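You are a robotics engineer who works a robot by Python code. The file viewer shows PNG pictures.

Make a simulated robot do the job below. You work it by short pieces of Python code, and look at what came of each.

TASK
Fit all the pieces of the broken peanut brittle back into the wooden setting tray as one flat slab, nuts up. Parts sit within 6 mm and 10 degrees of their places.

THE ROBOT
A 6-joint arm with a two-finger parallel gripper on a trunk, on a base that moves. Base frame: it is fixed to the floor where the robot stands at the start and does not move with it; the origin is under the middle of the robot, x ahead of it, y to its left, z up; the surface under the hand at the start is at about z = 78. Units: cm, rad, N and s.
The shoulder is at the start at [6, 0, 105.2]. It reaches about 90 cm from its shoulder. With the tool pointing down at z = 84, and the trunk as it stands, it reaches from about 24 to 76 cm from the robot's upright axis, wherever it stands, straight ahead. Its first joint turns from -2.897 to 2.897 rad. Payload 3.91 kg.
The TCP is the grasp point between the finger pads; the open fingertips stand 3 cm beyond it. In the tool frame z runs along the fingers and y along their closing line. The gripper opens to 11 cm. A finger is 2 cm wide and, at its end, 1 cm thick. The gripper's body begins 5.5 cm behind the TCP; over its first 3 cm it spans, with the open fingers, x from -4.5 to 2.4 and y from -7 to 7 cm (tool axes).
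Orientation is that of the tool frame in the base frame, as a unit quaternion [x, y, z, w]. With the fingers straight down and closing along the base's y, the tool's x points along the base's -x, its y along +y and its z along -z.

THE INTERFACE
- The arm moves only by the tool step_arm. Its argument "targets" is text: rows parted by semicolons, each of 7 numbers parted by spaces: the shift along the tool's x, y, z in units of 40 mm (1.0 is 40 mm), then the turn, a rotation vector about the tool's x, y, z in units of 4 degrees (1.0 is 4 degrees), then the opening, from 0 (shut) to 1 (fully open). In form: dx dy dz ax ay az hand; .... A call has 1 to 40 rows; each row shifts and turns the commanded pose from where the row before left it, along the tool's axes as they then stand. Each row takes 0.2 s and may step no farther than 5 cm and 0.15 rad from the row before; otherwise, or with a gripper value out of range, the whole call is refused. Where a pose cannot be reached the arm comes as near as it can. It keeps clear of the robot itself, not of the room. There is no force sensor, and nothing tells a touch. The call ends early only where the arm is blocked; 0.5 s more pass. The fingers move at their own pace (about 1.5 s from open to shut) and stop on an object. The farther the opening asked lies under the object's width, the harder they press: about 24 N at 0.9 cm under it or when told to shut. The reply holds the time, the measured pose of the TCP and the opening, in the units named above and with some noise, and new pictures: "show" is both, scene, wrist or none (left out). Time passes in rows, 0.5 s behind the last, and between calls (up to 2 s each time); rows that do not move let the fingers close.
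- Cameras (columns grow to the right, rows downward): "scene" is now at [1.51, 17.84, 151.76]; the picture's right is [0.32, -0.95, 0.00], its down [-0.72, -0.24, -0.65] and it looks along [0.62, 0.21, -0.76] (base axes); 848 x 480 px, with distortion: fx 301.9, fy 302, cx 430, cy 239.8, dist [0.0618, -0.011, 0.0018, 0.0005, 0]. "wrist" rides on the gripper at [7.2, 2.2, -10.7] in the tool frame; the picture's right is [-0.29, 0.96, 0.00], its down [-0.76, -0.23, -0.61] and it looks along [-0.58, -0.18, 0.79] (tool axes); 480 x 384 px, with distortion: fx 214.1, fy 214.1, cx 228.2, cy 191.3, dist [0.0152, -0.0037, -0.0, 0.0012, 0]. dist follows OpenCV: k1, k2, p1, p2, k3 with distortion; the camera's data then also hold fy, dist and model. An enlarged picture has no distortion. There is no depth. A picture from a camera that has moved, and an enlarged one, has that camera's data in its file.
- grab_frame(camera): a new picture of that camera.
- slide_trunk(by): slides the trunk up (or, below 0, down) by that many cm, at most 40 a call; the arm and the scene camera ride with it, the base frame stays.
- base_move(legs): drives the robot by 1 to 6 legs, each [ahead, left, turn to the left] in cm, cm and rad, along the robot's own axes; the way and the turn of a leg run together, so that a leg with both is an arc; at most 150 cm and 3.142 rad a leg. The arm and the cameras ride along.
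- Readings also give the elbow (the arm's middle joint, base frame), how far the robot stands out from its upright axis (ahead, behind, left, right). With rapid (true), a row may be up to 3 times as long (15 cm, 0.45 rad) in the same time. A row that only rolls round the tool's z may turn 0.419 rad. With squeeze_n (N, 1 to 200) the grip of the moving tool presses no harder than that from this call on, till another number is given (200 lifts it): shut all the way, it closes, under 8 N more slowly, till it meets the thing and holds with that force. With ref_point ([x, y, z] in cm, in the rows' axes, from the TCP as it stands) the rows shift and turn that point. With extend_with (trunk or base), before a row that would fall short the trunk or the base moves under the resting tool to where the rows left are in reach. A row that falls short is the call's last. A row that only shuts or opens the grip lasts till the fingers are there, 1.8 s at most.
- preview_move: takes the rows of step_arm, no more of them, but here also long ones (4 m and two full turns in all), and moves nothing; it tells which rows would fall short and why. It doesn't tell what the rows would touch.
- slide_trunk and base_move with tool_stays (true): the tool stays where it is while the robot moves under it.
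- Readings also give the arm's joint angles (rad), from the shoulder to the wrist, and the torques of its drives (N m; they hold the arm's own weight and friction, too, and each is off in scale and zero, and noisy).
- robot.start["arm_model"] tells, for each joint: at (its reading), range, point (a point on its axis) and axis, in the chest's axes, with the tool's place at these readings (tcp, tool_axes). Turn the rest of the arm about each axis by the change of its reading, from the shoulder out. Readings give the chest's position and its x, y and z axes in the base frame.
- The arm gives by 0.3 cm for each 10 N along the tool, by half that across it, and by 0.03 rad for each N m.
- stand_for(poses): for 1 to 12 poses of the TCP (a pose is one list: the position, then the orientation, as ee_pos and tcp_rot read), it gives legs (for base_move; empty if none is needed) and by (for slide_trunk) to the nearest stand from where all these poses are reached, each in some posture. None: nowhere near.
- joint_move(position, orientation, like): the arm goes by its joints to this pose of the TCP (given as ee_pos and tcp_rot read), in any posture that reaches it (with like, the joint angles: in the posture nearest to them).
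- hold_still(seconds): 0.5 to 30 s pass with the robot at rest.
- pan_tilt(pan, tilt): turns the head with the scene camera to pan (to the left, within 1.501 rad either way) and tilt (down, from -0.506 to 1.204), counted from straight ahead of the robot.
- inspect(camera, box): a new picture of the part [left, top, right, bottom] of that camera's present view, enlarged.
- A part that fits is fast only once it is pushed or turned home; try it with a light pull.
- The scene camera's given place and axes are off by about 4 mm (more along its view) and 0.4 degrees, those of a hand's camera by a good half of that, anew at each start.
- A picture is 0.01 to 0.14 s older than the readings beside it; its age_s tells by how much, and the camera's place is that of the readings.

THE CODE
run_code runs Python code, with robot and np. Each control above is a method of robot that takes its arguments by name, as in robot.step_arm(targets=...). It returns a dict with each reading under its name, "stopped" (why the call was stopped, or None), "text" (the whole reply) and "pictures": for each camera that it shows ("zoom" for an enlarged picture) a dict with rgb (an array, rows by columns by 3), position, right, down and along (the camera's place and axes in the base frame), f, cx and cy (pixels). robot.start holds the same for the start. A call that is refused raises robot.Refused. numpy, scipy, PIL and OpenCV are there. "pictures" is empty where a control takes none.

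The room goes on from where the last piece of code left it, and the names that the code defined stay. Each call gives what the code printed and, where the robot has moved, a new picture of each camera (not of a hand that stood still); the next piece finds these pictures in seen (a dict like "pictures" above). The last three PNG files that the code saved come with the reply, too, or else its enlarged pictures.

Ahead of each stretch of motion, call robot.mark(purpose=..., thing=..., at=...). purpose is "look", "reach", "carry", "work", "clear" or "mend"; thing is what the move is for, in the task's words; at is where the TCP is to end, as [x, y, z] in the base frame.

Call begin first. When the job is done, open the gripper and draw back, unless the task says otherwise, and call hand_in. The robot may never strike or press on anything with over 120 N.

Request:
begin()

```text
The code runs in /workdir/runs/start0.
time_s: 0.0
ee_pos: [46.65, -1.53, 112.0]
tcp_rot: [0.0, 1.0, 0.0, 0.0]
finger_gap: 10.98
joint angles: [0.04, 0.302, 0.0, 1.428, 0.0, 1.414, -0.04]
joint torques: [-0.91, -10.78, 0.32, -6.42, -0.12, 0.12, -0.17]
elbow: [13.8, -0.4, 140.7]
trunk travel left (down, up): [-49.2, 9.8]
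robot x, y, heading: [-0.29, -0.19, -0.002]
stands out: [51.2, 29.6, 29.6, 29.6]
chest position: [0.05, 0.09, 105.21]
chest axes: [[1.0, 0.0, -0.0005], [0.0, 1.0, -0.0004], [0.0005, 0.0004, 1.0]]
head pan, tilt: [0.325, 0.862]
at 0 s; pictures: scene, wrist
```

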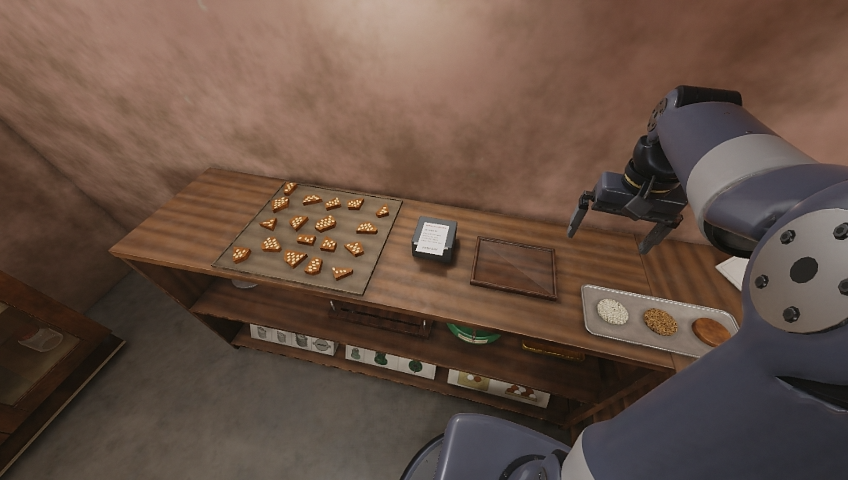

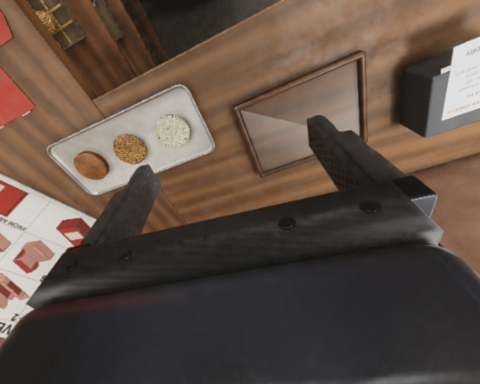

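```python
import os, json
print(robot.start.keys())
for k,v in robot.start.items():
    if k!='pictures': print(k, v)
for k,v in robot.start['pictures'].items():
    print(k, {a:(b.shape if a=='rgb' else b) for a,b in v.items()})
r=robot.inspect(camera='scene', box=[205,170,415,310])
print({a:(b.shape if a=='rgb' else b) for a,b in r['pictures']['zoom'].items()})
r2=robot.inspect(camera='scene', box=[400,200,580,320])
```

```text
dict_keys(['stopped', 'text', 'time_s', 'ee_pos', 'tcp_rot', 'finger_gap', 'joint angles', 'joint torques', 'elbow', 'trunk travel left (down, up)', 'robot x, y, heading', 'stands out', 'chest position', 'chest axes', 'head pan, tilt', 'pictures', 'arm_model'])
stopped None
text time_s: 0.0
ee_pos: [46.65, -1.53, 112.0]
tcp_rot: [0.0, 1.0, 0.0, 0.0]
finger_gap: 10.98
joint angles: [0.04, 0.302, 0.0, 1.428, 0.0, 1.414, -0.04]
joint torques: [-0.91, -10.78, 0.32, -6.42, -0.12, 0.12, -0.17]
elbow: [13.8, -0.4, 140.7]
trunk travel left (down, up): [-49.2, 9.8]
robot x, y, heading: [-0.29, -0.19, -0.002]
stands out: [51.2, 29.6, 29.6, 29.6]
chest position: [0.05, 0.09, 105.21]
chest axes: [[1.0, 0.0, -0.0005], [0.0, 1.0, -0.0004], [0.0005, 0.0004, 1.0]]
head pan, tilt: [0.325, 0.862]
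time_s 0.0
ee_pos [46.65, -1.53, 112.0]
tcp_rot [0.0, 1.0, 0.0, 0.0]
finger_gap 10.98
joint angles [0.04, 0.302, 0.0, 1.428, 0.0, 1.414, -0.04]
joint torques [-0.91, -10.78, 0.32, -6.42, -0.12, 0.12, -0.17]
elbow [13.8, -0.4, 140.7]
trunk travel left (down, up) [-49.2, 9.8]
robot x, y, heading [-0.29, -0.19, -0.002]
stands out [51.2, 29.6, 29.6, 29.6]
chest position [0.05, 0.09, 105.21]
chest axes [[1.0, 0.0, -0.0005], [0.0, 1.0, -0.0004], [0.0005, 0.0004, 1.0]]
head pan, tilt [0.325, 0.862]
arm_model {'at': [0.03979, 0.30124, 0.0, 1.42698, -0.00017, 1.41337, -0.03997], 'range': [[-2.86234, 2.86234], [-1.46608, 2.05949], [0.0, 0.0], [0.03491, 2.6529], [-2.86234, 2.86234], [-2.00713, 2.00713], [-3.00197, 3.00197]], 'point': [[5.95, -0.04, -16.54], [5.95, -0.04, 0.02], [9.18, -0.18, 10.45], [13.86, -0.38, 35.67], [24.0, -0.78, 31.03], [46.55, -1.68, 27.46], [46.55, -1.67, 20.46]], 'axis': [[0.0005, 0.0004, -1.0], [0.0399, 0.9992, 0.0004], [0.0, 0.0, 0.0], [0.0399, 0.9992, 0.0004], [0.9869, -0.0393, -0.1563], [0.0398, 0.9992, 0.0004], [0.0006, 0.0003, -1.0]], 'slides': [False, False, False, False, False, False, False], 'tcp': [46.56, -1.67, 6.96], 'tool_axes': [[-1.0, 0.0, -0.0006], [0.0, 1.0, 0.0003], [0.0006, 0.0003, -1.0]]}
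scene {'position': array([  1.51,  17.84, 151.76]), 'right': array([ 3.182e-01, -9.480e-01,  2.000e-04]), 'down': array([-0.7198, -0.2417, -0.6507]), 'along': array([ 0.6169,  0.2068, -0.7594]), 'f': 301.9, 'cx': 430.0, 'cy': 239.8, 'fy': 302.0, 'dist': array([ 0.0618, -0.011 ,  0.0018,  0.0005,  0.    ]), 'model': 'radial', 'age_s': 0.14, 'rgb': (480, 848, 3)}
wrist {'position': array([ 39.63,   0.53, 122.57]), 'right': array([ 2.884e-01,  9.575e-01, -2.000e-04]), 'down': array([ 0.7605, -0.229 ,  0.6076]), 'along': array([ 0.5817, -0.1755, -0.7943]), 'f': 214.1, 'cx': 228.2, 'cy': 191.3, 'fy': 214.1, 'dist': array([ 0.0152, -0.0037, -0.    ,  0.0012,  0.    ]), 'model': 'radial', 'age_s': 0.139, 'rgb': (384, 480, 3)}
{'position': array([  1.51,  17.84, 151.76]), 'right': array([ 3.182e-01, -9.480e-01,  2.000e-04]), 'down': array([-0.7198, -0.2417, -0.6507]), 'along': array([ 0.6169,  0.2068, -0.7594]), 'f': 1042.7, 'cx': 827.5, 'cy': 240.4, 'age_s': 0.14, 'rgb': (482, 848, 3)}
at 0 s; pictures: 002_zoom.png, 003_zoom.png
```

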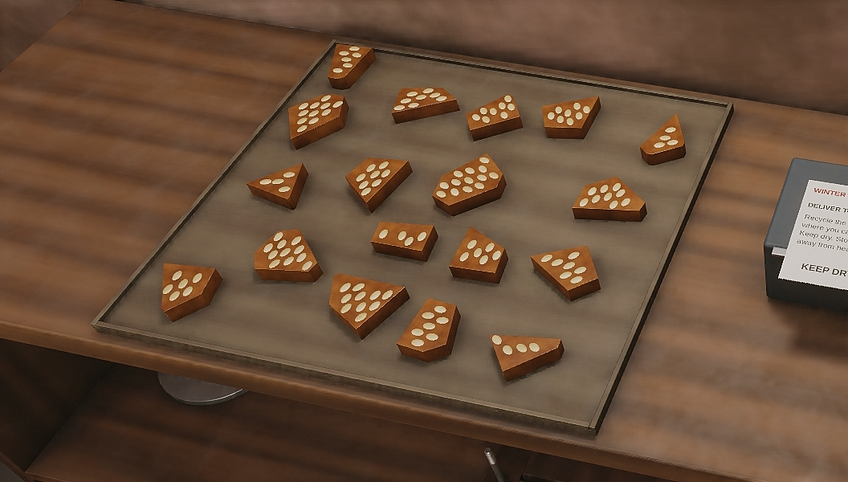

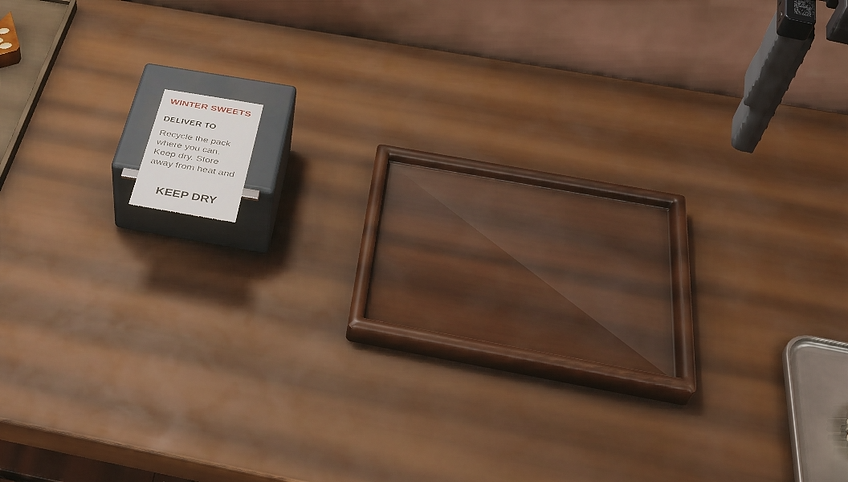

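```python
import cv2, pickle
from PIL import Image
from scipy.spatial.transform import Rotation as R
def save(name, rgb): Image.fromarray(np.ascontiguousarray(rgb).astype(np.uint8)).save(name)
def proj(cam, P):
    P=np.asarray(P,float); d=P-cam['position']
    x=d@cam['right']; y=d@cam['down']; z=d@cam['along']
    x=x/z; y=y/z
    if 'dist' in cam and cam['dist'] is not None:
        k1,k2,p1,p2,k3=cam['dist']; r2=x*x+y*y; rad=1+k1*r2+k2*r2**2+k3*r2**3
        x,y=x*rad+2*p1*x*y+p2*(r2+2*x*x), y*rad+p1*(r2+2*y*y)+2*p2*x*y
    return np.stack([cam['f']*x+cam['cx'], cam.get('fy',cam['f'])*y+cam['cy']],-1)
def ray(cam, uv):
    uv=np.asarray(uv,float); sh=uv.shape[:-1]
    x=(uv[...,0]-cam['cx'])/cam['f']; y=(uv[...,1]-cam['cy'])/cam.get('fy',cam['f'])
    if 'dist' in cam and cam['dist'] is not None:
        k1,k2,p1,p2,k3=cam['dist']; x0,y0=x,y
        for i in range(20):
            r2=x*x+y*y; rad=1+k1*r2+k2*r2**2+k3*r2**3
            x,y=(x0-2*p1*x*y-p2*(r2+2*x*x))/rad,(y0-p1*(r2+2*y*y)-2*p2*x*y)/rad
    return x[...,None]*cam['right']+y[...,None]*cam['down']+cam['along']
def hit(cam, uv, z):
    d=ray(cam,uv); t=(z-cam['position'][2])/d[...,2]
    return cam['position']+d*t[...,None]
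def ortho(cam, x0,x1,y0,y1,z,s):
    # image: up=+x, left=+y ; s px/cm
    H=int(round((x1-x0)*s)); W=int(round((y1-y0)*s))
    X=x1-(np.arange(H))/s; Y=y1-(np.arange(W))/s
    XX,YY=np.meshgrid(X,Y,indexing='ij')
    uv=proj(cam,np.stack([XX,YY,np.full_like(XX,z)],-1)).astype(np.float32)
    return cv2.remap(cam['rgb'],uv[...,0],uv[...,1],cv2.INTER_CUBIC)
zs=r['pictures']['zoom']; zt=r2['pictures']['zoom']
print('sheet',hit(zs,[[93,325],[333,40],[733,103],[596,430]],79))
print('tray',hit(zt,[[350,322],[379,145],[686,196],[695,392]],79.5))
print('box',hit(zt,[[115,228],[272,252]],78))
print('table',hit(robot.start['pictures']['scene'],[[110,250],[209,168],[400,318],[670,372],[640,238]],78))
Z=[]
for b in [[225,175,345,250],[300,175,420,250],[220,225,340,295],[280,225,400,295],[455,225,575,305]]:
    z=robot.inspect(camera='scene', box=b)['pictures']['zoom']; Z.append(z); print(z['f'],z['rgb'].shape)
```

```text
sheet [[31.45751683 94.41967311 79.        ]
 [70.81797919 98.44524877 79.        ]
 [75.2678203  52.89481314 79.        ]
 [35.94083705 48.7857956  79.        ]]
tray [[49.69428594 21.88364868 79.5       ]
 [66.55235304 23.60031368 79.5       ]
 [68.9276451   0.27544983 79.5       ]
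 [51.64711016 -1.39778234 79.5       ]]
box [[53.2553169  40.91669324 78.        ]
 [54.88471665 28.96595981 78.        ]]
table [[ 27.42738557 127.26942554  78.        ]
 [ 69.07056409 131.40646362  78.        ]
 [ 33.35370577  36.80419901  78.        ]
 [ 41.41784083 -26.26103883  78.        ]
 [ 83.30164086 -24.52976809  78.        ]]
1953.0 (482, 848, 3)
1942.9 (482, 848, 3)
2093.5 (482, 848, 3)
2084.2 (482, 848, 3)
1826.7 (482, 848, 3)
at 0 s; pictures: 006_zoom.png, 007_zoom.png, 008_zoom.png
```

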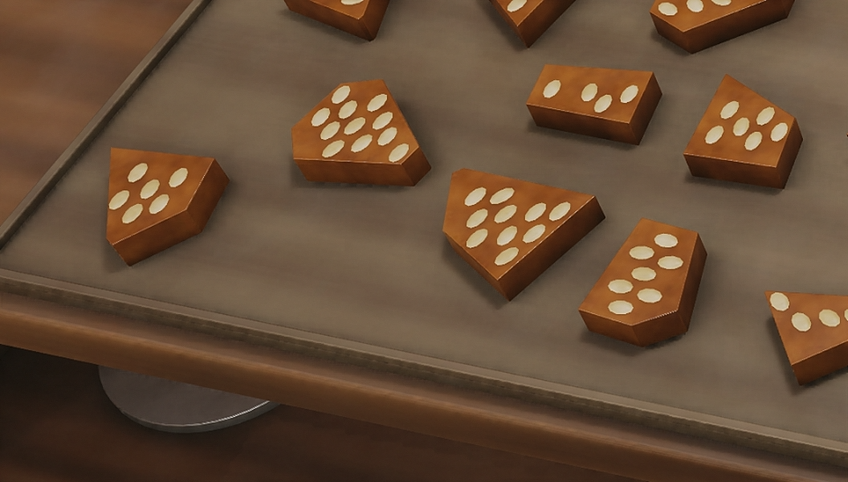

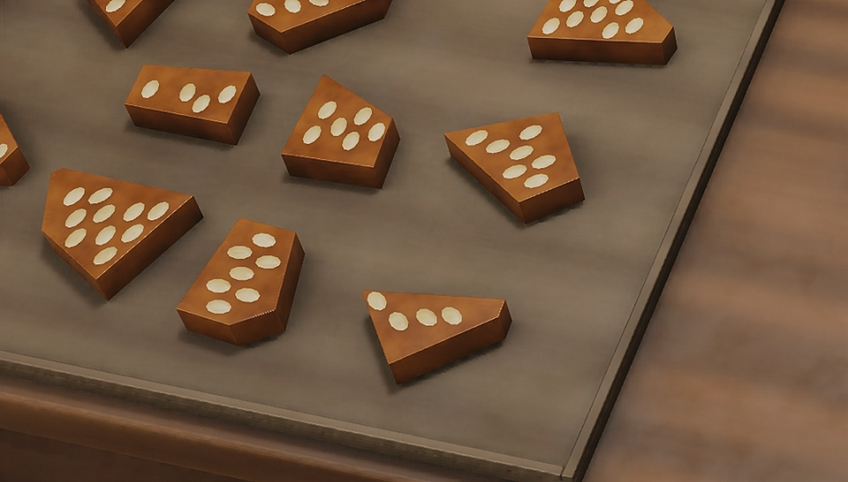

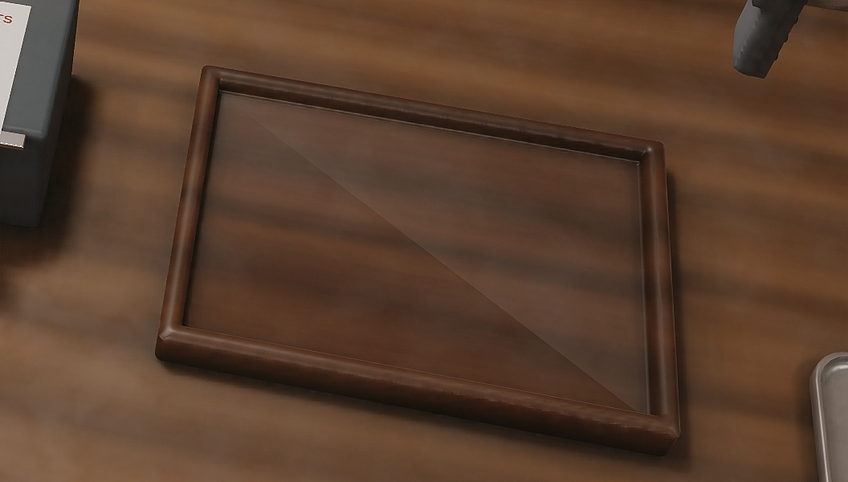

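```python
px=[(350,65),(320,120),(425,103),(495,117),(570,115),(663,140),(280,185),(378,182),(470,185),(610,200),(190,288),(287,255),(405,240),(478,257),(567,272),(368,303),(430,330),(527,353)]
C0=hit(zs,px,79.3)
print(np.round(C0[:,:2],1))
sc0=robot.start['pictures']['scene']
def zoom_at(camname, cam, P, w=120,h=68):
    u,v=proj(cam,P); H,W=cam['rgb'].shape[:2]
    l=int(np.clip(round(u-w/2),0,W-w)); t=int(np.clip(round(v-h/2),0,H-h))
    return robot.inspect(camera=camname, box=[l,t,l+w,t+h])['pictures']['zoom']
V0=[zoom_at('scene',sc0,c) for c in C0]
T0=[zoom_at('scene',sc0,[59,11,79],130,74) for i in range(2)]
s=20
acc=np.zeros((50*s,54*s,3)); best=np.full((50*s,54*s),1e9)
X=78-np.arange(50*s)/s; Y=101-np.arange(54*s)/s; XX,YY=np.meshgrid(X,Y,indexing='ij')
for c,z in zip(C0,V0):
    o=ortho(z,28,78,47,101,80,s); d=np.hypot(XX-c[0],YY-c[1]); m=(d<best)&(o.sum(-1)>0)
    acc[m]=o[m]; best[m]=d[m]
acc=acc.astype(np.uint8)
for i,c in enumerate(C0):
    cv2.putText(acc,str(i),(int((101-c[1])*s)+40,int((78-c[0])*s)-30),cv2.FONT_HERSHEY_SIMPLEX,0.8,(0,255,255),2)
save('top0.png',acc)
pickle.dump((V0,T0,Z,zs,zt,sc0),open('v0.pkl','wb'))
```

```text
[[67.5 93.8]
 [59.2 91.5]
 [64.8 82.9]
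 [65.3 74.9]
 [68.  67.8]
 [67.7 57.3]
 [50.3 89.5]
 [53.6 80.9]
 [56.1 72.3]
 [58.6 58.7]
 [37.3 89. ]
 [43.2 83.3]
 [48.1 74.2]
 [48.5 66.9]
 [49.5 58.4]
 [40.8 73.2]
 [40.1 66.5]
 [40.6 57.5]]
at 0 s; pictures: top0.png
```

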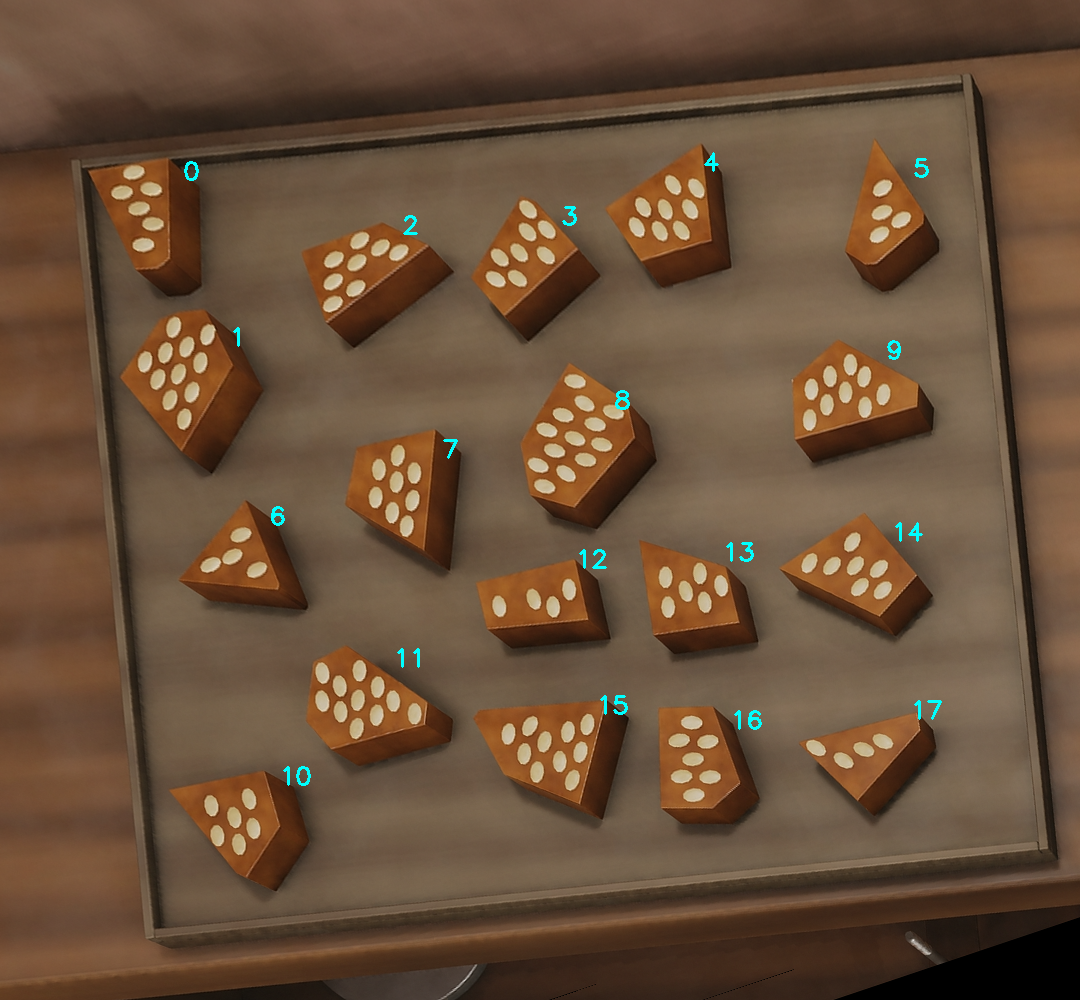

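```python
init={0:[(89,171),(168,158),(170,255),(160,267),(139,270)],
1:[(122,378),(161,321),(180,310),(207,311),(235,365),(185,448)],
2:[(302,252),(384,223),(428,246),(329,321)],
3:[(472,272),(523,198),(535,199),(578,249),(507,314)],
4:[(606,208),(702,144),(711,240),(650,260)],
5:[(876,139),(924,217),(870,265),(846,252)],
6:[(179,579),(247,500),(279,588)],
7:[(345,502),(356,448),(436,430),(424,548)],
8:[(569,364),(630,408),(636,438),(575,507),(533,492),(521,445)],
9:[(792,380),(838,340),(917,383),(918,407),(796,438)],
10:[(169,790),(266,771),(280,826),(248,877)],
11:[(306,720),(313,661),(345,645),(428,702),(426,724),(332,749)],
12:[(476,582),(576,560),(588,619),(488,628)],
13:[(640,540),(728,568),(739,622),(656,635)],
14:[(780,568),(864,513),(917,574),(881,616)],
15:[(473,718),(480,709),(605,699),(582,804),(503,776)],
16:[(659,708),(714,707),(740,785),(713,809),(662,807)],
17:[(800,742),(919,712),(920,727),(858,798)]}
def area(p): return 0.5*np.sum(p[:,0]*np.roll(p[:,1],-1)-p[:,1]*np.roll(p[:,0],-1))
def cen(p):
    q=np.roll(p,-1,0); c=p[:,0]*q[:,1]-p[:,1]*q[:,0]
    return ((p+q)*c[:,None]).sum(0)/(3*c.sum())
P0={}
for i,l in init.items():
    p=np.array([[78-r_/20,101-c_/20] for c_,r_ in l])
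    if area(p)<0: p=p[::-1]
    P0[i]=p
print(sum(area(p) for p in P0.values()))
def tiles(views,polys,z,ids,s=45,half=4.6,draw=True,cols=3):
    T=[]
    for i in ids:
        c=cen(polys[i]); o=ortho(views[i],c[0]-half,c[0]+half,c[1]-half,c[1]+half,z,s).copy()
        if draw:
            for k,v in enumerate(polys[i]):
                u=((c[1]+half-v[1])*s,(c[0]+half-v[0])*s)
                cv2.circle(o,(int(round(u[0]*16)),int(round(u[1]*16))),40,(0,255,255),-1,cv2.LINE_AA,4)
        cv2.putText(o,str(i),(5,25),cv2.FONT_HERSHEY_SIMPLEX,0.8,(0,255,255),2)
        T.append(o)
    while len(T)%cols: T.append(np.zeros_like(T[0]))
    return np.vstack([np.hstack(T[k:k+cols]) for k in range(0,len(T),cols)])
save('a.png',tiles(V0,P0,80,range(9))); save('b.png',tiles(V0,P0,80,range(9,18)))
```

```text
302.7687500000018
at 0 s; pictures: a.png, b.png
```

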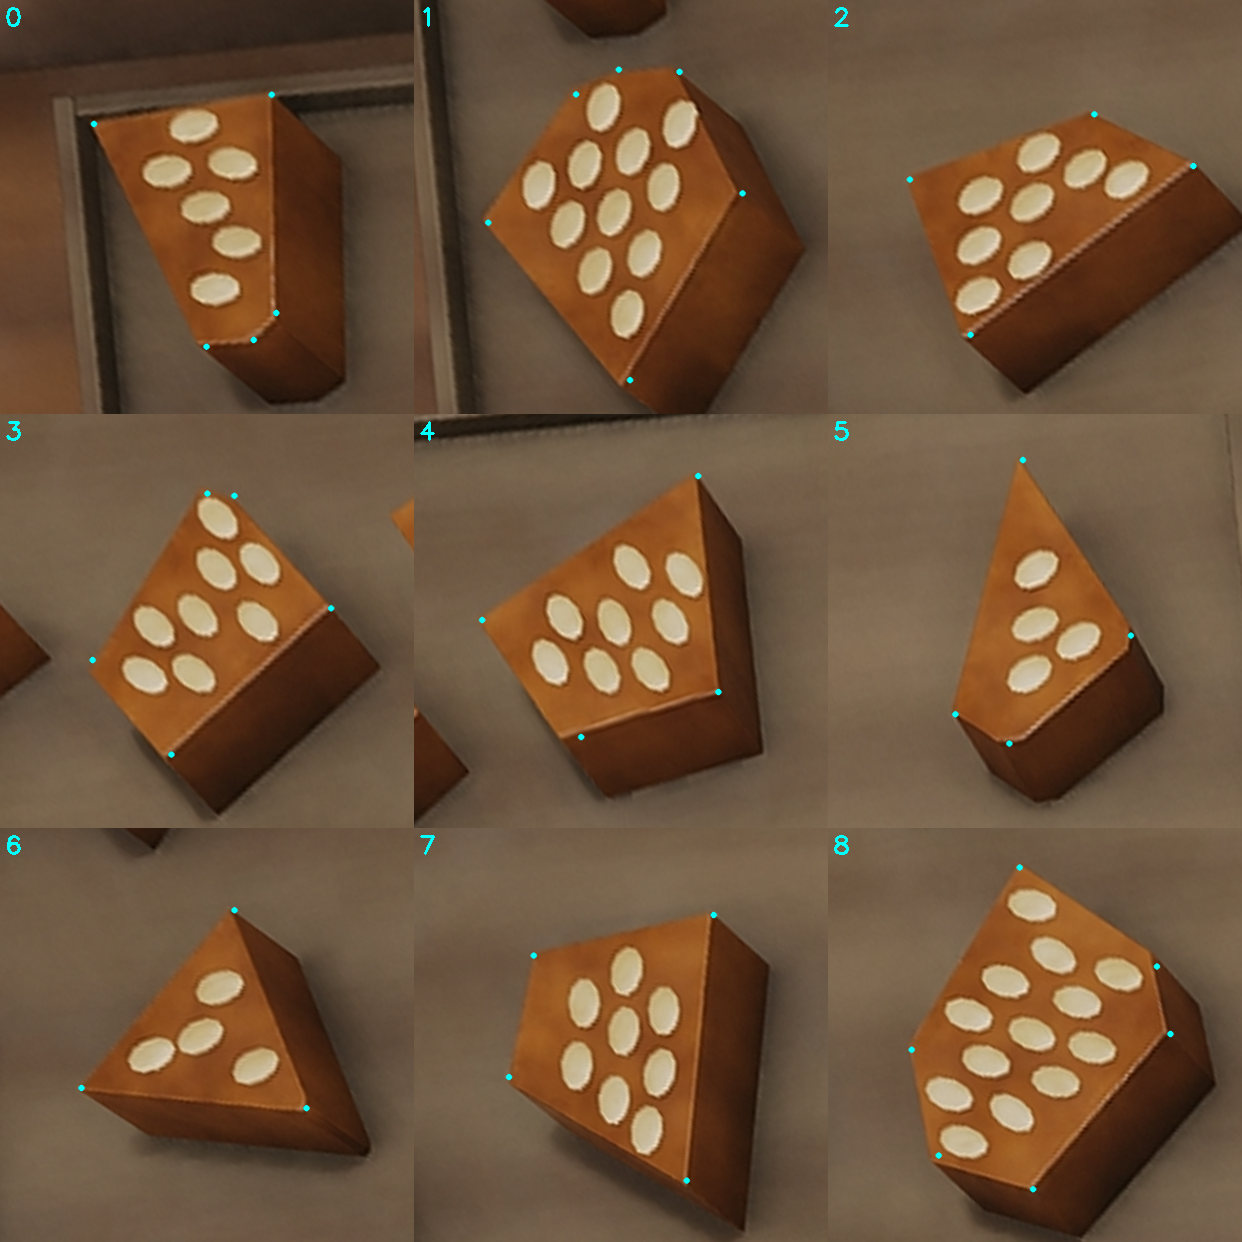

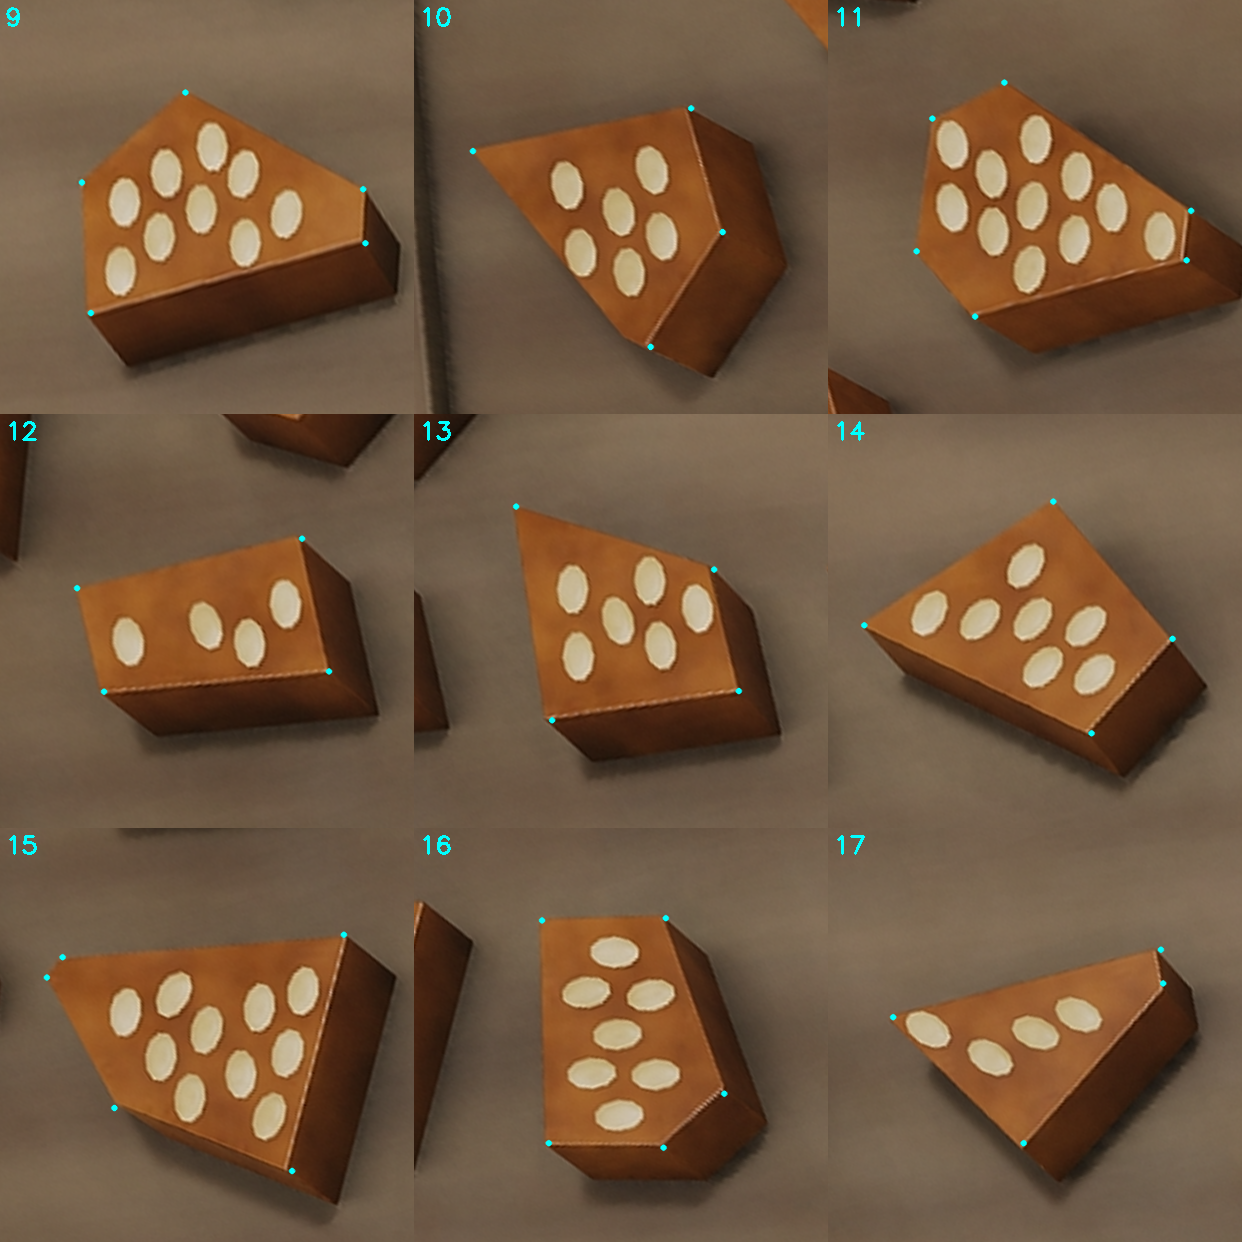

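```python
from scipy.optimize import least_squares
from scipy.ndimage import map_coordinates, gaussian_filter1d
def prism_edges(p,z0,z1,campos,kinds=('tb','tf','bf')):
    E=[]; n=len(p)
    for k in range(n):
        a,b=p[k],p[(k+1)%n]; t=(b-a)/np.linalg.norm(b-a); nn=np.array([t[1],-t[0]])
        v=campos[:2]-(a+b)/2; f=nn@v/(campos[2]-z1)
        if f<0.0: E.append((k,'tb',f))
        elif f>0.1:
            E.append((k,'tf',f)); E.append((k,'bf',f))
    return [e for e in E if e[1] in kinds]
def samp(img,uv):
    uv=uv.astype(np.float32)
    return cv2.remap(img,uv[...,0],uv[...,1],cv2.INTER_LINEAR,borderMode=cv2.BORDER_REPLICATE)
def find_edge(cam,img,A,B,rng,kind,inside):
    a,b=proj(cam,A),proj(cam,B); L=np.linalg.norm(b-a)
    H,W=img.shape[:2]
    if L<3 or min(a[0],b[0],a[1],b[1])<rng+1 or max(a[0],b[0])>W-rng-2 or max(a[1],b[1])>H-rng-2: return None
    t=(b-a)/L; n=np.array([t[1],-t[0]])
    if n@(proj(cam,inside)-a)>0: n=-n   # n points outward
    ts=np.linspace(0,1,max(4,int(L))); ds=np.arange(-rng-1,rng+1.01,0.25)
    uv=a+ts[:,None,None]*(b-a)+ds[None,:,None]*n
    pr=np.median(samp(img,uv),0)
    g=gaussian_filter1d(pr,2.5,axis=0,order=1,mode='nearest')*4
    if kind=='tb':   # orange to something less orange
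        sc=-(g[:,0]-g[:,2])
    elif kind=='bf':
        q=(pr[:,0]-pr[:,2])/(pr.sum(1)+20)*200
        sc=-gaussian_filter1d(q,2.5,order=1,mode='nearest')*4*0.5+g[:,2]+g[:,1]*0.5
    else:
        sc=-(g[:,0]+g[:,1])*0.6
    k=4+np.argmax(sc[4:-4]); 
    if k<=4 or k>=len(sc)-5: return None
    dd=0.5*(sc[k-1]-sc[k+1])/(sc[k-1]-2*sc[k]+sc[k+1]-1e-9)
    return (a+b)/2+(ds[k]+dd*0.25)*n, sc[k], L
def measure(cam,p,z0,z1,rng,kinds=('tb','tf','bf'),seg=1.0,minsc=2.0):
    img=cam['rgb'].astype(np.float32); M=[]; c=cen(p)
    for k,kind,f in prism_edges(p,z0,z1,cam['position'],kinds):
        a,b=p[k],p[(k+1)%len(p)]; L=np.linalg.norm(b-a); z=z0 if kind=='bf' else z1
        m=min(0.15,0.2*L); ns=max(2,int(round(L/seg))) if L>0.7 else 1
        e=np.linspace(m,L-m,ns+1)/L
        for s0,s1 in zip(e[:-1],e[1:]):
            r_=find_edge(cam,img,np.r_[a+(b-a)*s0,z],np.r_[a+(b-a)*s1,z],rng,kind,np.r_[c,z])
            if r_ is not None and r_[1]>minsc: M.append((k,kind,r_[0],r_[1]))
    return M
def resid(cam,M,p,z0,z1):
    if not M: return np.zeros(0)
    ks=np.array([m[0] for m in M]); z=np.array([z0 if m[1]=='bf' else z1 for m in M]); uv=np.array([m[2] for m in M])
    Q=hit(cam,uv,z)[:,:2]; a=p[ks]; b=p[(ks+1)%len(p)]; t=b-a; t/=np.linalg.norm(t,axis=1)[:,None]
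    return (Q-a)[:,0]*t[:,1]-(Q-a)[:,1]*t[:,0]
def addv(i,idx_px_list):
    pass
P1={i:p.copy() for i,p in P0.items()}
z1=80.0; z0=78.5
for it,rng in enumerate([7,4,3]):
    hs=[]
    for i in range(18):
        M=measure(V0[i],P1[i],z0,z1,rng); p=P1[i]
        w=np.array([0.5 if m[1]=='tf' else 1 for m in M])
        f=lambda x: np.r_[resid(V0[i],M,x[:-1].reshape(-1,2),x[-1],z1)*w/0.02,(x[:-1]-p.ravel())/0.2,(x[-1]-z0)/0.2]
        s_=least_squares(f,np.r_[p.ravel(),z0],loss='soft_l1'); P1[i]=s_.x[:-1].reshape(-1,2); hs.append(z1-s_.x[-1])
        if it==2: print(i,len(M),round(np.std(resid(V0[i],M,P1[i],s_.x[-1],z1)),3),round(hs[-1],2),round(area(P1[i]),1),np.round(np.linalg.norm(np.roll(P1[i],-1,0)-P1[i],axis=1),2))
    z0=z1-np.median(hs); print(z0)
print(sum(area(p) for p in P1.values()))
save('a.png',ortho(T0[0],47,72,-4,26,79.5,36))
```

```text
78.4503953078402
78.45428823769365
0 28 0.004 1.53 15.4 [1.09 0.77 5.09 4.07 5.51]
1 29 0.008 1.55 22.7 [5.   3.17 1.36 0.93 3.54 4.81]
2 16 0.011 1.82 13.6 [6.17 2.19 4.32 3.49]
3 22 0.002 1.52 16.2 [5.01 3.32 0.68 4.77 2.57]
4 21 0.005 1.54 17.4 [3.23 4.9  5.77 3.37]
5 23 0.01 1.55 13.4 [1.53 3.77 4.89 5.85]
6 25 0.009 1.54 11.3 [4.87 5.26 5.21]
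7 29 0.013 1.53 18.1 [6.08 4.03 2.98 4.56]
8 29 0.003 1.55 25.7 [2.61 2.29 4.63 1.85 3.49 4.74]
9 27 0.003 1.54 19.5 [6.33 1.15 4.61 3.03 3.  ]
10 23 0.006 1.54 16.5 [3.3  2.93 4.88 5.93]
11 21 0.007 1.55 20.1 [4.85 1.12 4.97 1.78 2.97 1.91]
12 23 0.004 1.54 14.0 [5.08 3.12 5.08 2.41]
13 24 0.003 1.55 16.1 [4.33 2.89 4.52 4.82]
14 24 0.002 1.6 17.9 [2.81 4.1  5.11 5.61]
15 28 0.008 1.54 22.2 [4.09 5.4  6.37 0.52 3.21]
16 25 0.011 1.57 17.4 [3.05 1.46 4.3  2.71 5.02]
17 24 0.012 1.6 12.7 [4.7  0.96 6.14 4.17]
78.45457288456375
310.23009997655913
at 0 s; pictures: a.png
```

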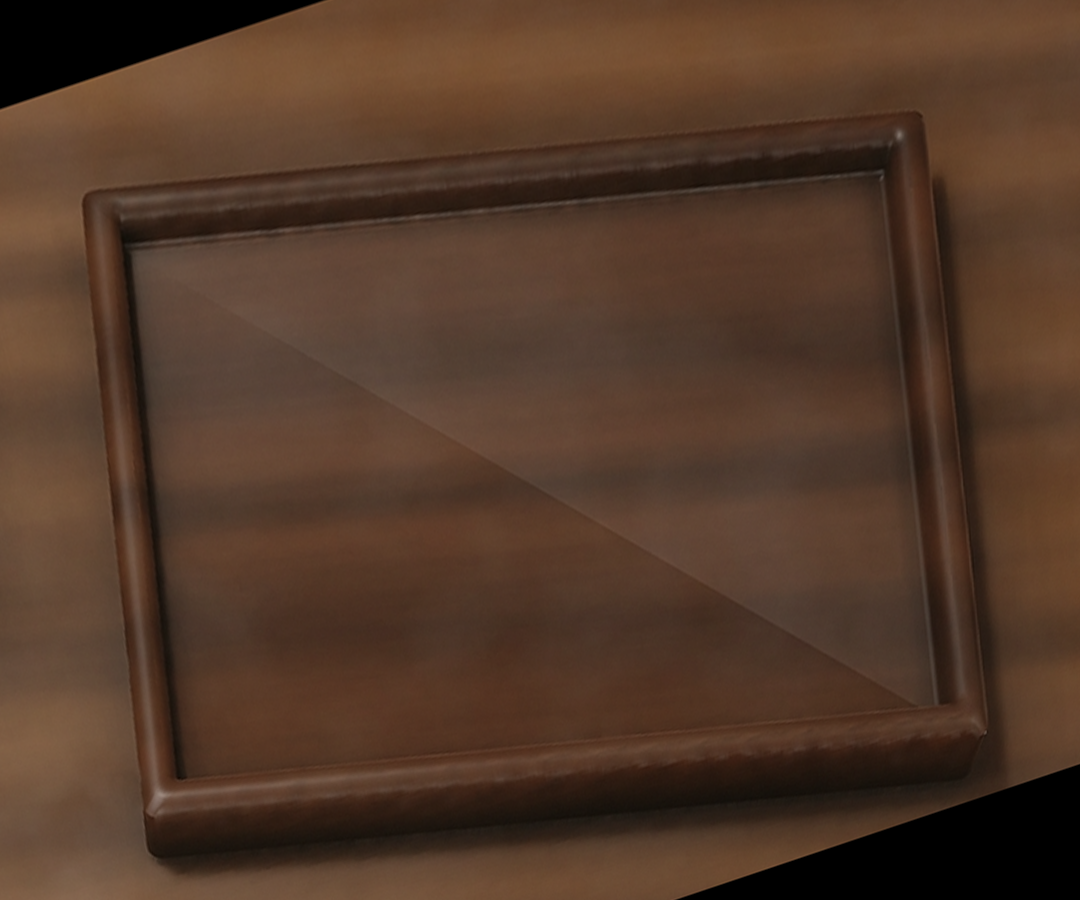

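```python
def tile2xy(i,polys,uvs,s=45,half=4.6):
    c=cen(polys[i]); return np.array([[c[0]+half-v/s,c[1]+half-u/s] for u,v in uvs])
p=tile2xy(2,P0,[(905-828,170),(1094-828,114),(1192-828,162),(964-828,336)]); 
if area(p)<0:p=p[::-1]
P1[2]=p
z0=78.455
def fitshape(views,p,z0,z1,rngs=(6,4,3)):
    for rng in rngs:
        Ms=[measure(v,p,z0,z1,rng) for v in views]
        ws=[np.array([0.5 if m[1]=='tf' else 1 for m in M]) for M in Ms]
        f=lambda x: np.concatenate([resid(v,M,x.reshape(-1,2),z0,z1)*w/0.02 for v,M,w in zip(views,Ms,ws)]+[(x-p.ravel())/0.3])
        s_=least_squares(f,p.ravel(),loss='soft_l1'); p=s_.x.reshape(-1,2)
    return p,Ms
def angs(p):
    e=np.roll(p,-1,0)-p; a=np.arctan2(e[:,1],e[:,0]); return 180-np.degrees((a-np.roll(a,1))%(2*np.pi))
def lens(p): return np.linalg.norm(np.roll(p,-1,0)-p,axis=1)
def nuts(cam,p,z):
    c=cen(p); s=40; half=4.6
    o=ortho(cam,c[0]-half,c[0]+half,c[1]-half,c[1]+half,z,s)
    m=((o[...,2]>110)&(o[...,1]>150)).astype(np.uint8)
    m=cv2.erode(m,np.ones((3,3),np.uint8))
    n,lab=cv2.connectedComponents(m); out=[]
    for k in range(1,n):
        rr,cc=np.nonzero(lab==k)
        if len(rr)<300: continue
        xy=np.stack([c[0]+half-rr/s,c[1]+half-cc/s],1); mu=xy.mean(0)
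        if cv2.pointPolygonTest(p.astype(np.float32),(float(mu[0]),float(mu[1])),False)<0: continue
        w,v=np.linalg.eigh(np.cov(xy.T)); out.append([mu[0],mu[1],np.arctan2(v[1,1],v[0,1])%np.pi])
    return np.array(out)
NUT={}
for i in range(18):
    P1[i],Ms=fitshape([V0[i]],P1[i],z0,z1)
    NUT[i]=nuts(V0[i],P1[i],80.05)
    na=np.angle(np.exp(2j*NUT[i][:,2]).mean())/2
    e=np.roll(P1[i],-1,0)-P1[i]; ea=np.degrees((np.arctan2(e[:,1],e[:,0])-na))%360
    print(i,len(NUT[i]),' '.join(f"<{a:.0f}> {l:.2f}({d:.0f})" for a,l,d in zip(angs(P1[i]),lens(P1[i]),ea)))
def draw_prism(cam,polys,z0,z1,img=None,col=(0,255,255),sc=1):
    o=cam['rgb'].copy() if img is None else img
    for p in polys:
        for k,kind,f in prism_edges(p,z0,z1,cam['position']):
            z=z0 if kind=='bf' else z1
            a=proj(cam,np.r_[p[k],z])*sc; b=proj(cam,np.r_[p[(k+1)%len(p)],z])*sc
            cv2.line(o,tuple(np.round(a*16).astype(int).tolist()),tuple(np.round(b*16).astype(int).tolist()),col,1,cv2.LINE_AA,4)
    return o
def ptiles(views,polys,z0,z1,ids,cols=3,hw=100,sc=2):
    T=[]
    for i in ids:
        v=views[i]; u=proj(v,np.r_[cen(polys[i]),(z0+z1)/2]).astype(int)
        c=dict(v); Mx=np.array([[sc,0,-(u[0]-hw)*sc],[0,sc,-(u[1]-hw)*sc]],float)
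        c['rgb']=cv2.warpAffine(v['rgb'],Mx,(2*hw*sc,2*hw*sc),flags=cv2.INTER_CUBIC); c['f']=v['f']*sc; c['cx']=(v['cx']-u[0]+hw)*sc; c['cy']=(v['cy']-u[1]+hw)*sc
        o=draw_prism(c,[polys[i]],z0,z1); cv2.putText(o,str(i),(5,25),cv2.FONT_HERSHEY_SIMPLEX,0.8,(0,255,255),2); T.append(o)
    while len(T)%cols: T.append(np.zeros_like(T[0]))
    return np.vstack([np.hstack(T[k:k+cols]) for k in range(0,len(T),cols)])
save('a.png',ptiles(V0,P1,z0,z1,range(9)));save('b.png',ptiles(V0,P1,z0,z1,range(9,18)))
```

```text
0 6 <111> 1.08(359) <149> 0.78(30) <125> 5.08(86) <82> 4.05(184) <74> 5.50(290)
1 11 <71> 5.00(348) <122> 3.18(46) <111> 1.43(115) <162> 0.87(133) <149> 3.52(164) <105> 4.82(239)
2 8 <72> 6.44(3) <63> 2.58(119) <134> 4.33(165) <90> 3.77(255)
3 8 <89> 5.02(265) <90> 3.30(355) <146> 0.68(29) <108> 4.77(101) <107> 2.55(173)
4 8 <114> 3.22(254) <100> 4.89(334) <62> 5.76(92) <83> 3.36(189)
5 4 <109> 1.53(296) <107> 3.78(9) <96> 4.90(93) <48> 5.85(225)
6 4 <63> 4.86(86) <62> 5.26(204) <55> 5.21(328)
7 8 <66> 6.07(2) <72> 4.02(110) <114> 2.98(176) <108> 4.55(248)
8 13 <138> 2.61(119) <116> 2.29(183) <115> 4.63(247) <127> 1.85(301) <136> 3.49(345) <87> 4.74(78)
9 9 <77> 6.33(288) <109> 1.15(359) <115> 4.61(64) <109> 3.03(135) <130> 3.00(185)
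10 6 <73> 3.30(315) <130> 2.93(4) <94> 4.88(90) <62> 5.93(208)
11 11 <116> 4.85(285) <111> 1.12(354) <119> 4.97(55) <118> 1.78(117) <124> 2.97(173) <132> 1.91(221)
12 4 <98> 5.08(265) <83> 3.12(2) <89> 5.08(93) <90> 2.41(183)
13 6 <90> 4.33(272) <85> 2.89(7) <120> 4.52(66) <65> 4.82(182)
14 7 <106> 2.71(359) <98> 4.35(81) <97> 5.12(164) <59> 5.89(285)
15 10 <140> 4.09(261) <83> 5.40(358) <71> 6.37(107) <135> 0.52(152) <111> 3.20(221)
16 7 <92> 3.06(354) <132> 1.47(42) <118> 4.29(104) <108> 2.72(176) <90> 5.03(266)
17 4 <93> 4.37(250) <125> 1.49(305) <83> 6.19(42) <59> 4.17(163)
at 0 s; pictures: a.png, b.png
```

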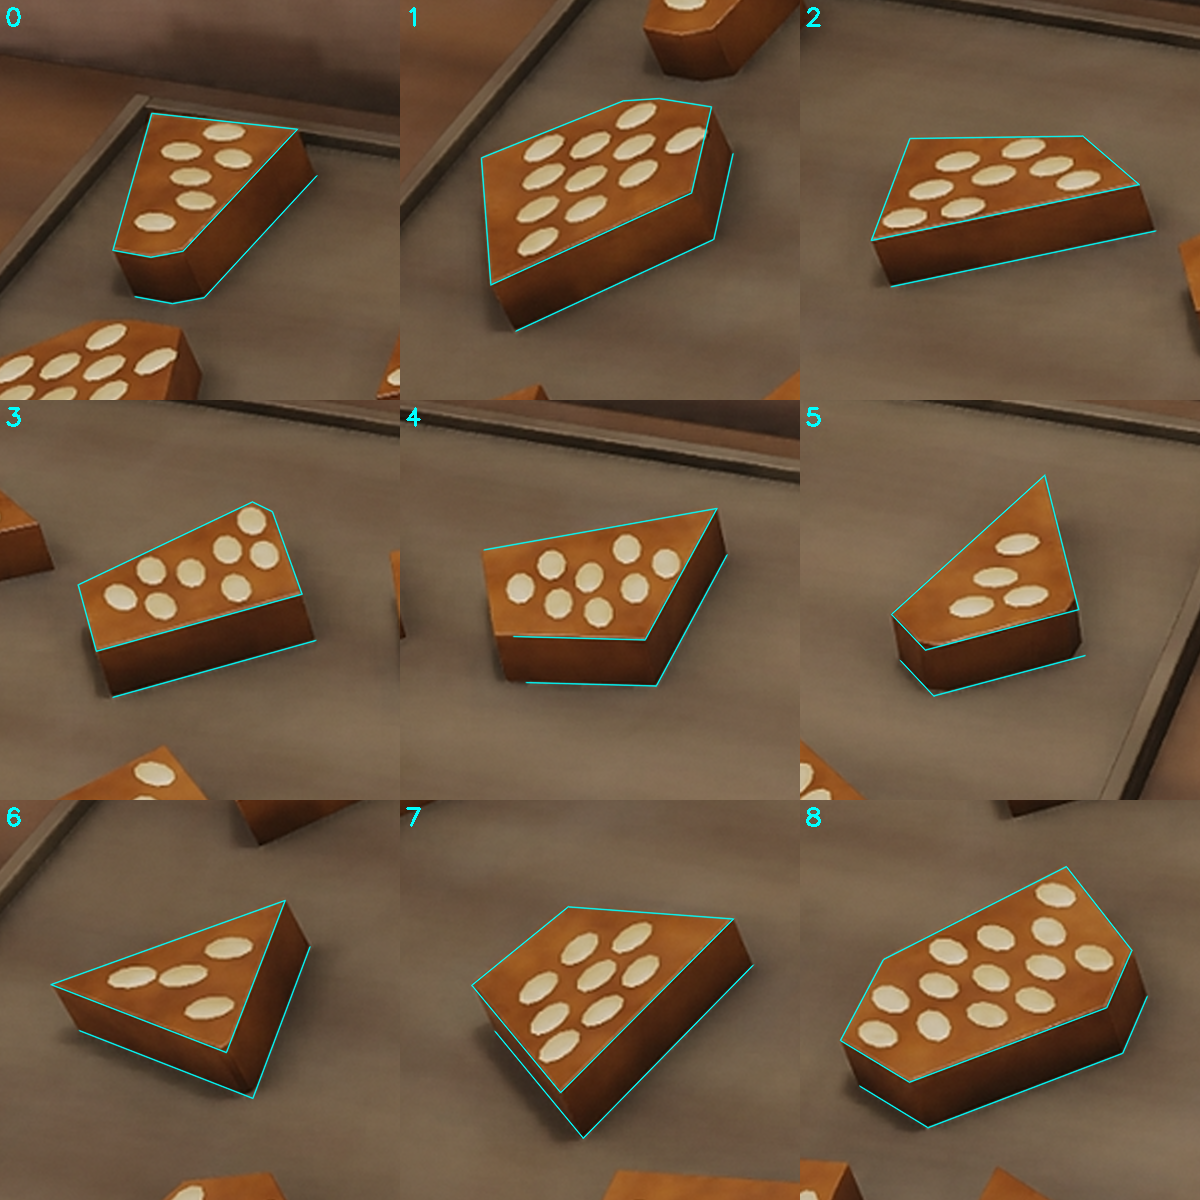

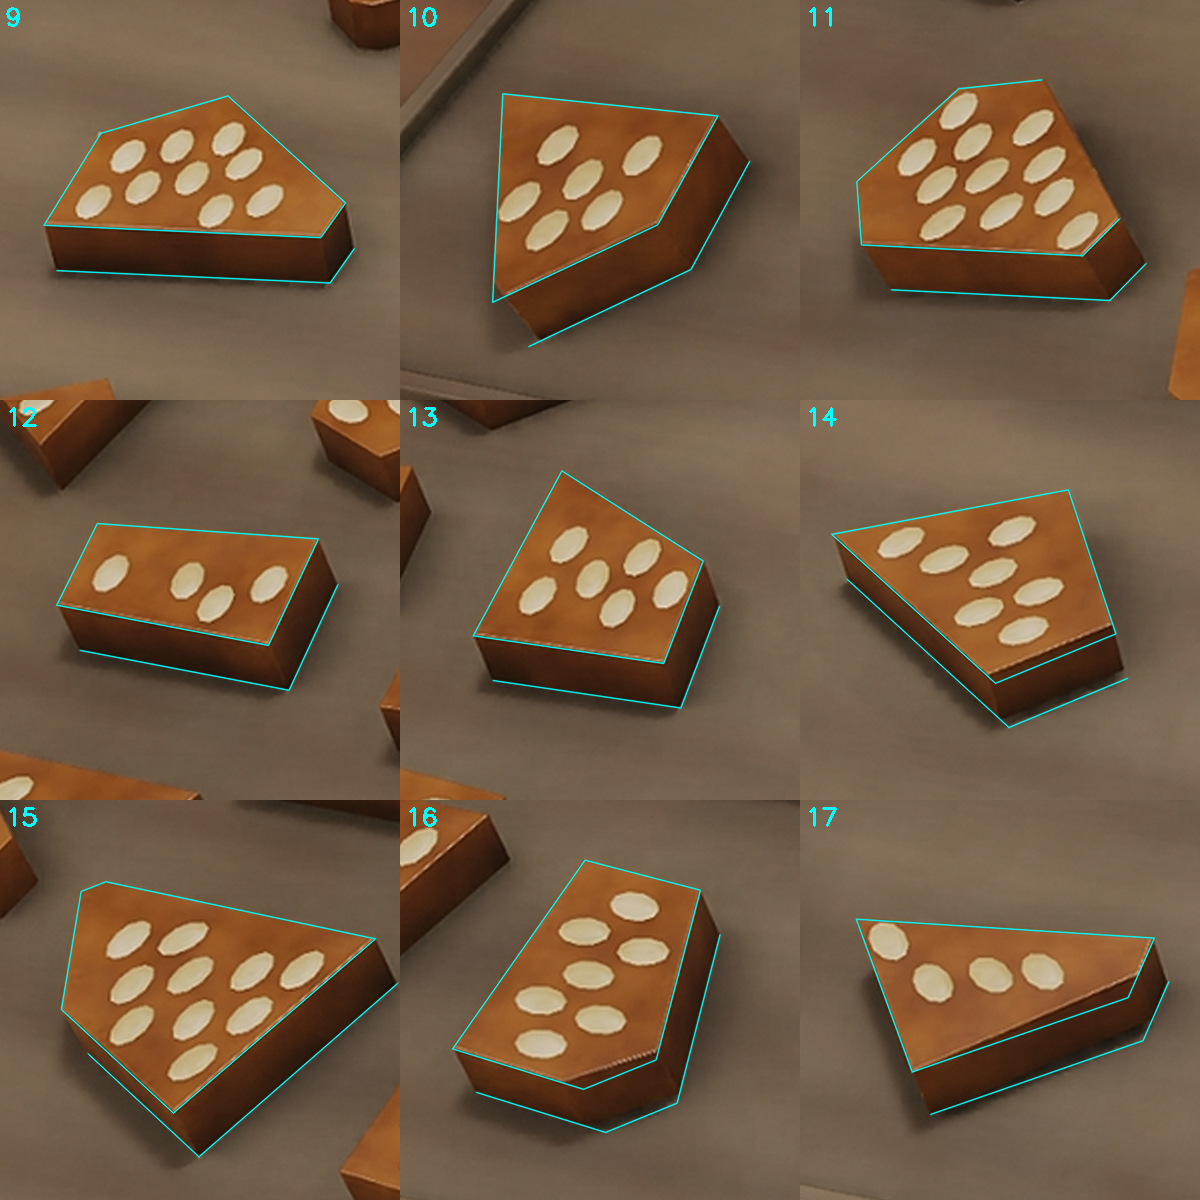

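```python
def find_edge(cam,img,A,B,rng,kind,inside):
    a,b=proj(cam,A),proj(cam,B); L=np.linalg.norm(b-a)
    H,W=img.shape[:2]
    if L<2.5 or min(a[0],b[0],a[1],b[1])<rng+1 or max(a[0],b[0])>W-rng-2 or max(a[1],b[1])>H-rng-2: return None
    t=(b-a)/L; n=np.array([t[1],-t[0]])
    if n@(proj(cam,inside)-a)>0: n=-n
    ts=np.linspace(0,1,max(4,int(L))); ds=np.arange(-rng-1,rng+1.01,0.25)
    uv=a+ts[:,None,None]*(b-a)+ds[None,:,None]*n
    pr=np.median(samp(img,uv),0)
    g=gaussian_filter1d(pr,2.5,axis=0,order=1,mode='nearest')*4
    if kind=='tb': sc=-(g[:,0]-g[:,2])
    elif kind=='bf':
        q=(pr[:,0]-pr[:,2])/(pr.sum(1)+15)*200
        sc=-gaussian_filter1d(q,2.5,order=1,mode='nearest')*4
    else: sc=-(g[:,0]+g[:,1])*0.6
    k=4+np.argmax(sc[4:-4]); 
    if k<=4 or k>=len(sc)-5: return None
    dd=0.5*(sc[k-1]-sc[k+1])/(sc[k-1]-2*sc[k]+sc[k+1]-1e-9)
    return (a+b)/2+(ds[k]+dd*0.25)*n, sc[k], L
def ccw(p): return p if area(p)>0 else p[::-1].copy()
for i in (14,16,17): P1[i]=P0[i].copy()
P1[5]=ccw(tile2xy(5,P0,[(1022-828,460-414),(1131-828,633-414),(1128-828,648-414),(1022-828,740-414),(1000-828,741-414),(955-828,714-414)]))
P1[6]=ccw(tile2xy(6,P0,[(234,910-828),(305,1095-828),(302,1107-828),(81,1088-828)]))
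P1[10]=ccw(tile2xy(10,P0,[(473-414,151),(690-414,108),(720-414,232),(648-414,344),(622-414,333)]))
for i in range(18):
    P1[i],Ms=fitshape([V0[i]],P1[i],z0,z1,(4,3,2.5))
    na=np.angle(np.exp(2j*NUT[i][:,2]).mean())/2
    e=np.roll(P1[i],-1,0)-P1[i]; ea=np.degrees((np.arctan2(e[:,1],e[:,0])-na))%360
    rr=resid(V0[i],Ms[0],P1[i],z0,z1); kk=np.array([m[1] for m in Ms[0]])
    print(i,' '.join(f"<{a:.0f}> {l:.2f}({d:.0f})" for a,l,d in zip(angs(P1[i]),lens(P1[i]),ea)),'|',round(rr[kk=='tf'].mean(),3),round(rr[kk=='bf'].mean(),3))
print(sum(area(p) for p in P1.values()))
save('a.png',ptiles(V0,P1,z0,z1,[1,4,5,6,10,14,16,17,9]))
```

```text
0 <111> 1.06(359) <150> 0.79(30) <124> 5.07(86) <82> 4.05(184) <74> 5.49(290) | 0.025 -0.005
1 <71> 5.00(348) <122> 3.17(46) <111> 1.44(115) <161> 0.87(134) <150> 3.51(164) <105> 4.80(239) | 0.013 -0.003
2 <72> 6.43(3) <63> 2.56(120) <134> 4.32(165) <90> 3.76(255) | 0.059 -0.01
3 <89> 5.02(265) <90> 3.29(355) <146> 0.68(29) <108> 4.78(101) <107> 2.54(173) | 0.036 -0.007
4 <115> 3.22(254) <100> 4.87(334) <62> 5.75(92) <83> 3.34(189) | 0.019 -0.004
5 <109> 1.22(296) <140> 0.53(335) <146> 3.06(9) <136> 0.58(53) <141> 4.47(93) <48> 5.84(225) | 0.01 -0.002
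6 <55> 5.08(328) <77> 0.39(71) <166> 4.42(86) <62> 5.24(204) | 0.009 -0.002
7 <66> 6.08(2) <72> 4.01(110) <114> 2.96(176) <108> 4.55(248) | 0.002 -0.0
8 <138> 2.60(119) <116> 2.28(183) <115> 4.62(247) <127> 1.85(301) <136> 3.48(345) <87> 4.74(78) | 0.01 -0.002
9 <77> 6.32(288) <109> 1.15(359) <115> 4.59(64) <109> 3.03(135) <130> 2.99(185) | 0.013 -0.003
10 <151> 0.63(237) <102> 2.97(315) <130> 2.92(4) <94> 4.87(90) <62> 5.27(208) | 0.009 -0.002
11 <116> 4.85(285) <111> 1.12(354) <119> 4.96(55) <118> 1.78(117) <124> 2.97(173) <132> 1.91(221) | 0.006 -0.001
12 <98> 5.07(265) <83> 3.11(2) <89> 5.07(93) <90> 2.40(183) | 0.011 -0.003
13 <90> 4.32(272) <85> 2.89(7) <120> 4.52(66) <65> 4.81(182) | 0.006 -0.002
14 <107> 2.82(359) <97> 4.10(81) <98> 5.12(164) <58> 5.61(285) | -0.008 0.002
15 <141> 4.09(261) <83> 5.39(358) <71> 6.35(107) <135> 0.52(152) <111> 3.20(221) | 0.001 -0.0
16 <92> 2.62(354) <136> 1.87(38) <114> 4.07(104) <108> 2.71(176) <90> 5.03(266) | 0.005 -0.001
17 <88> 4.70(255) <127> 0.96(308) <86> 6.16(42) <59> 4.19(163) | -0.007 0.002
310.24989604074835
at 0 s; pictures: a.png
```

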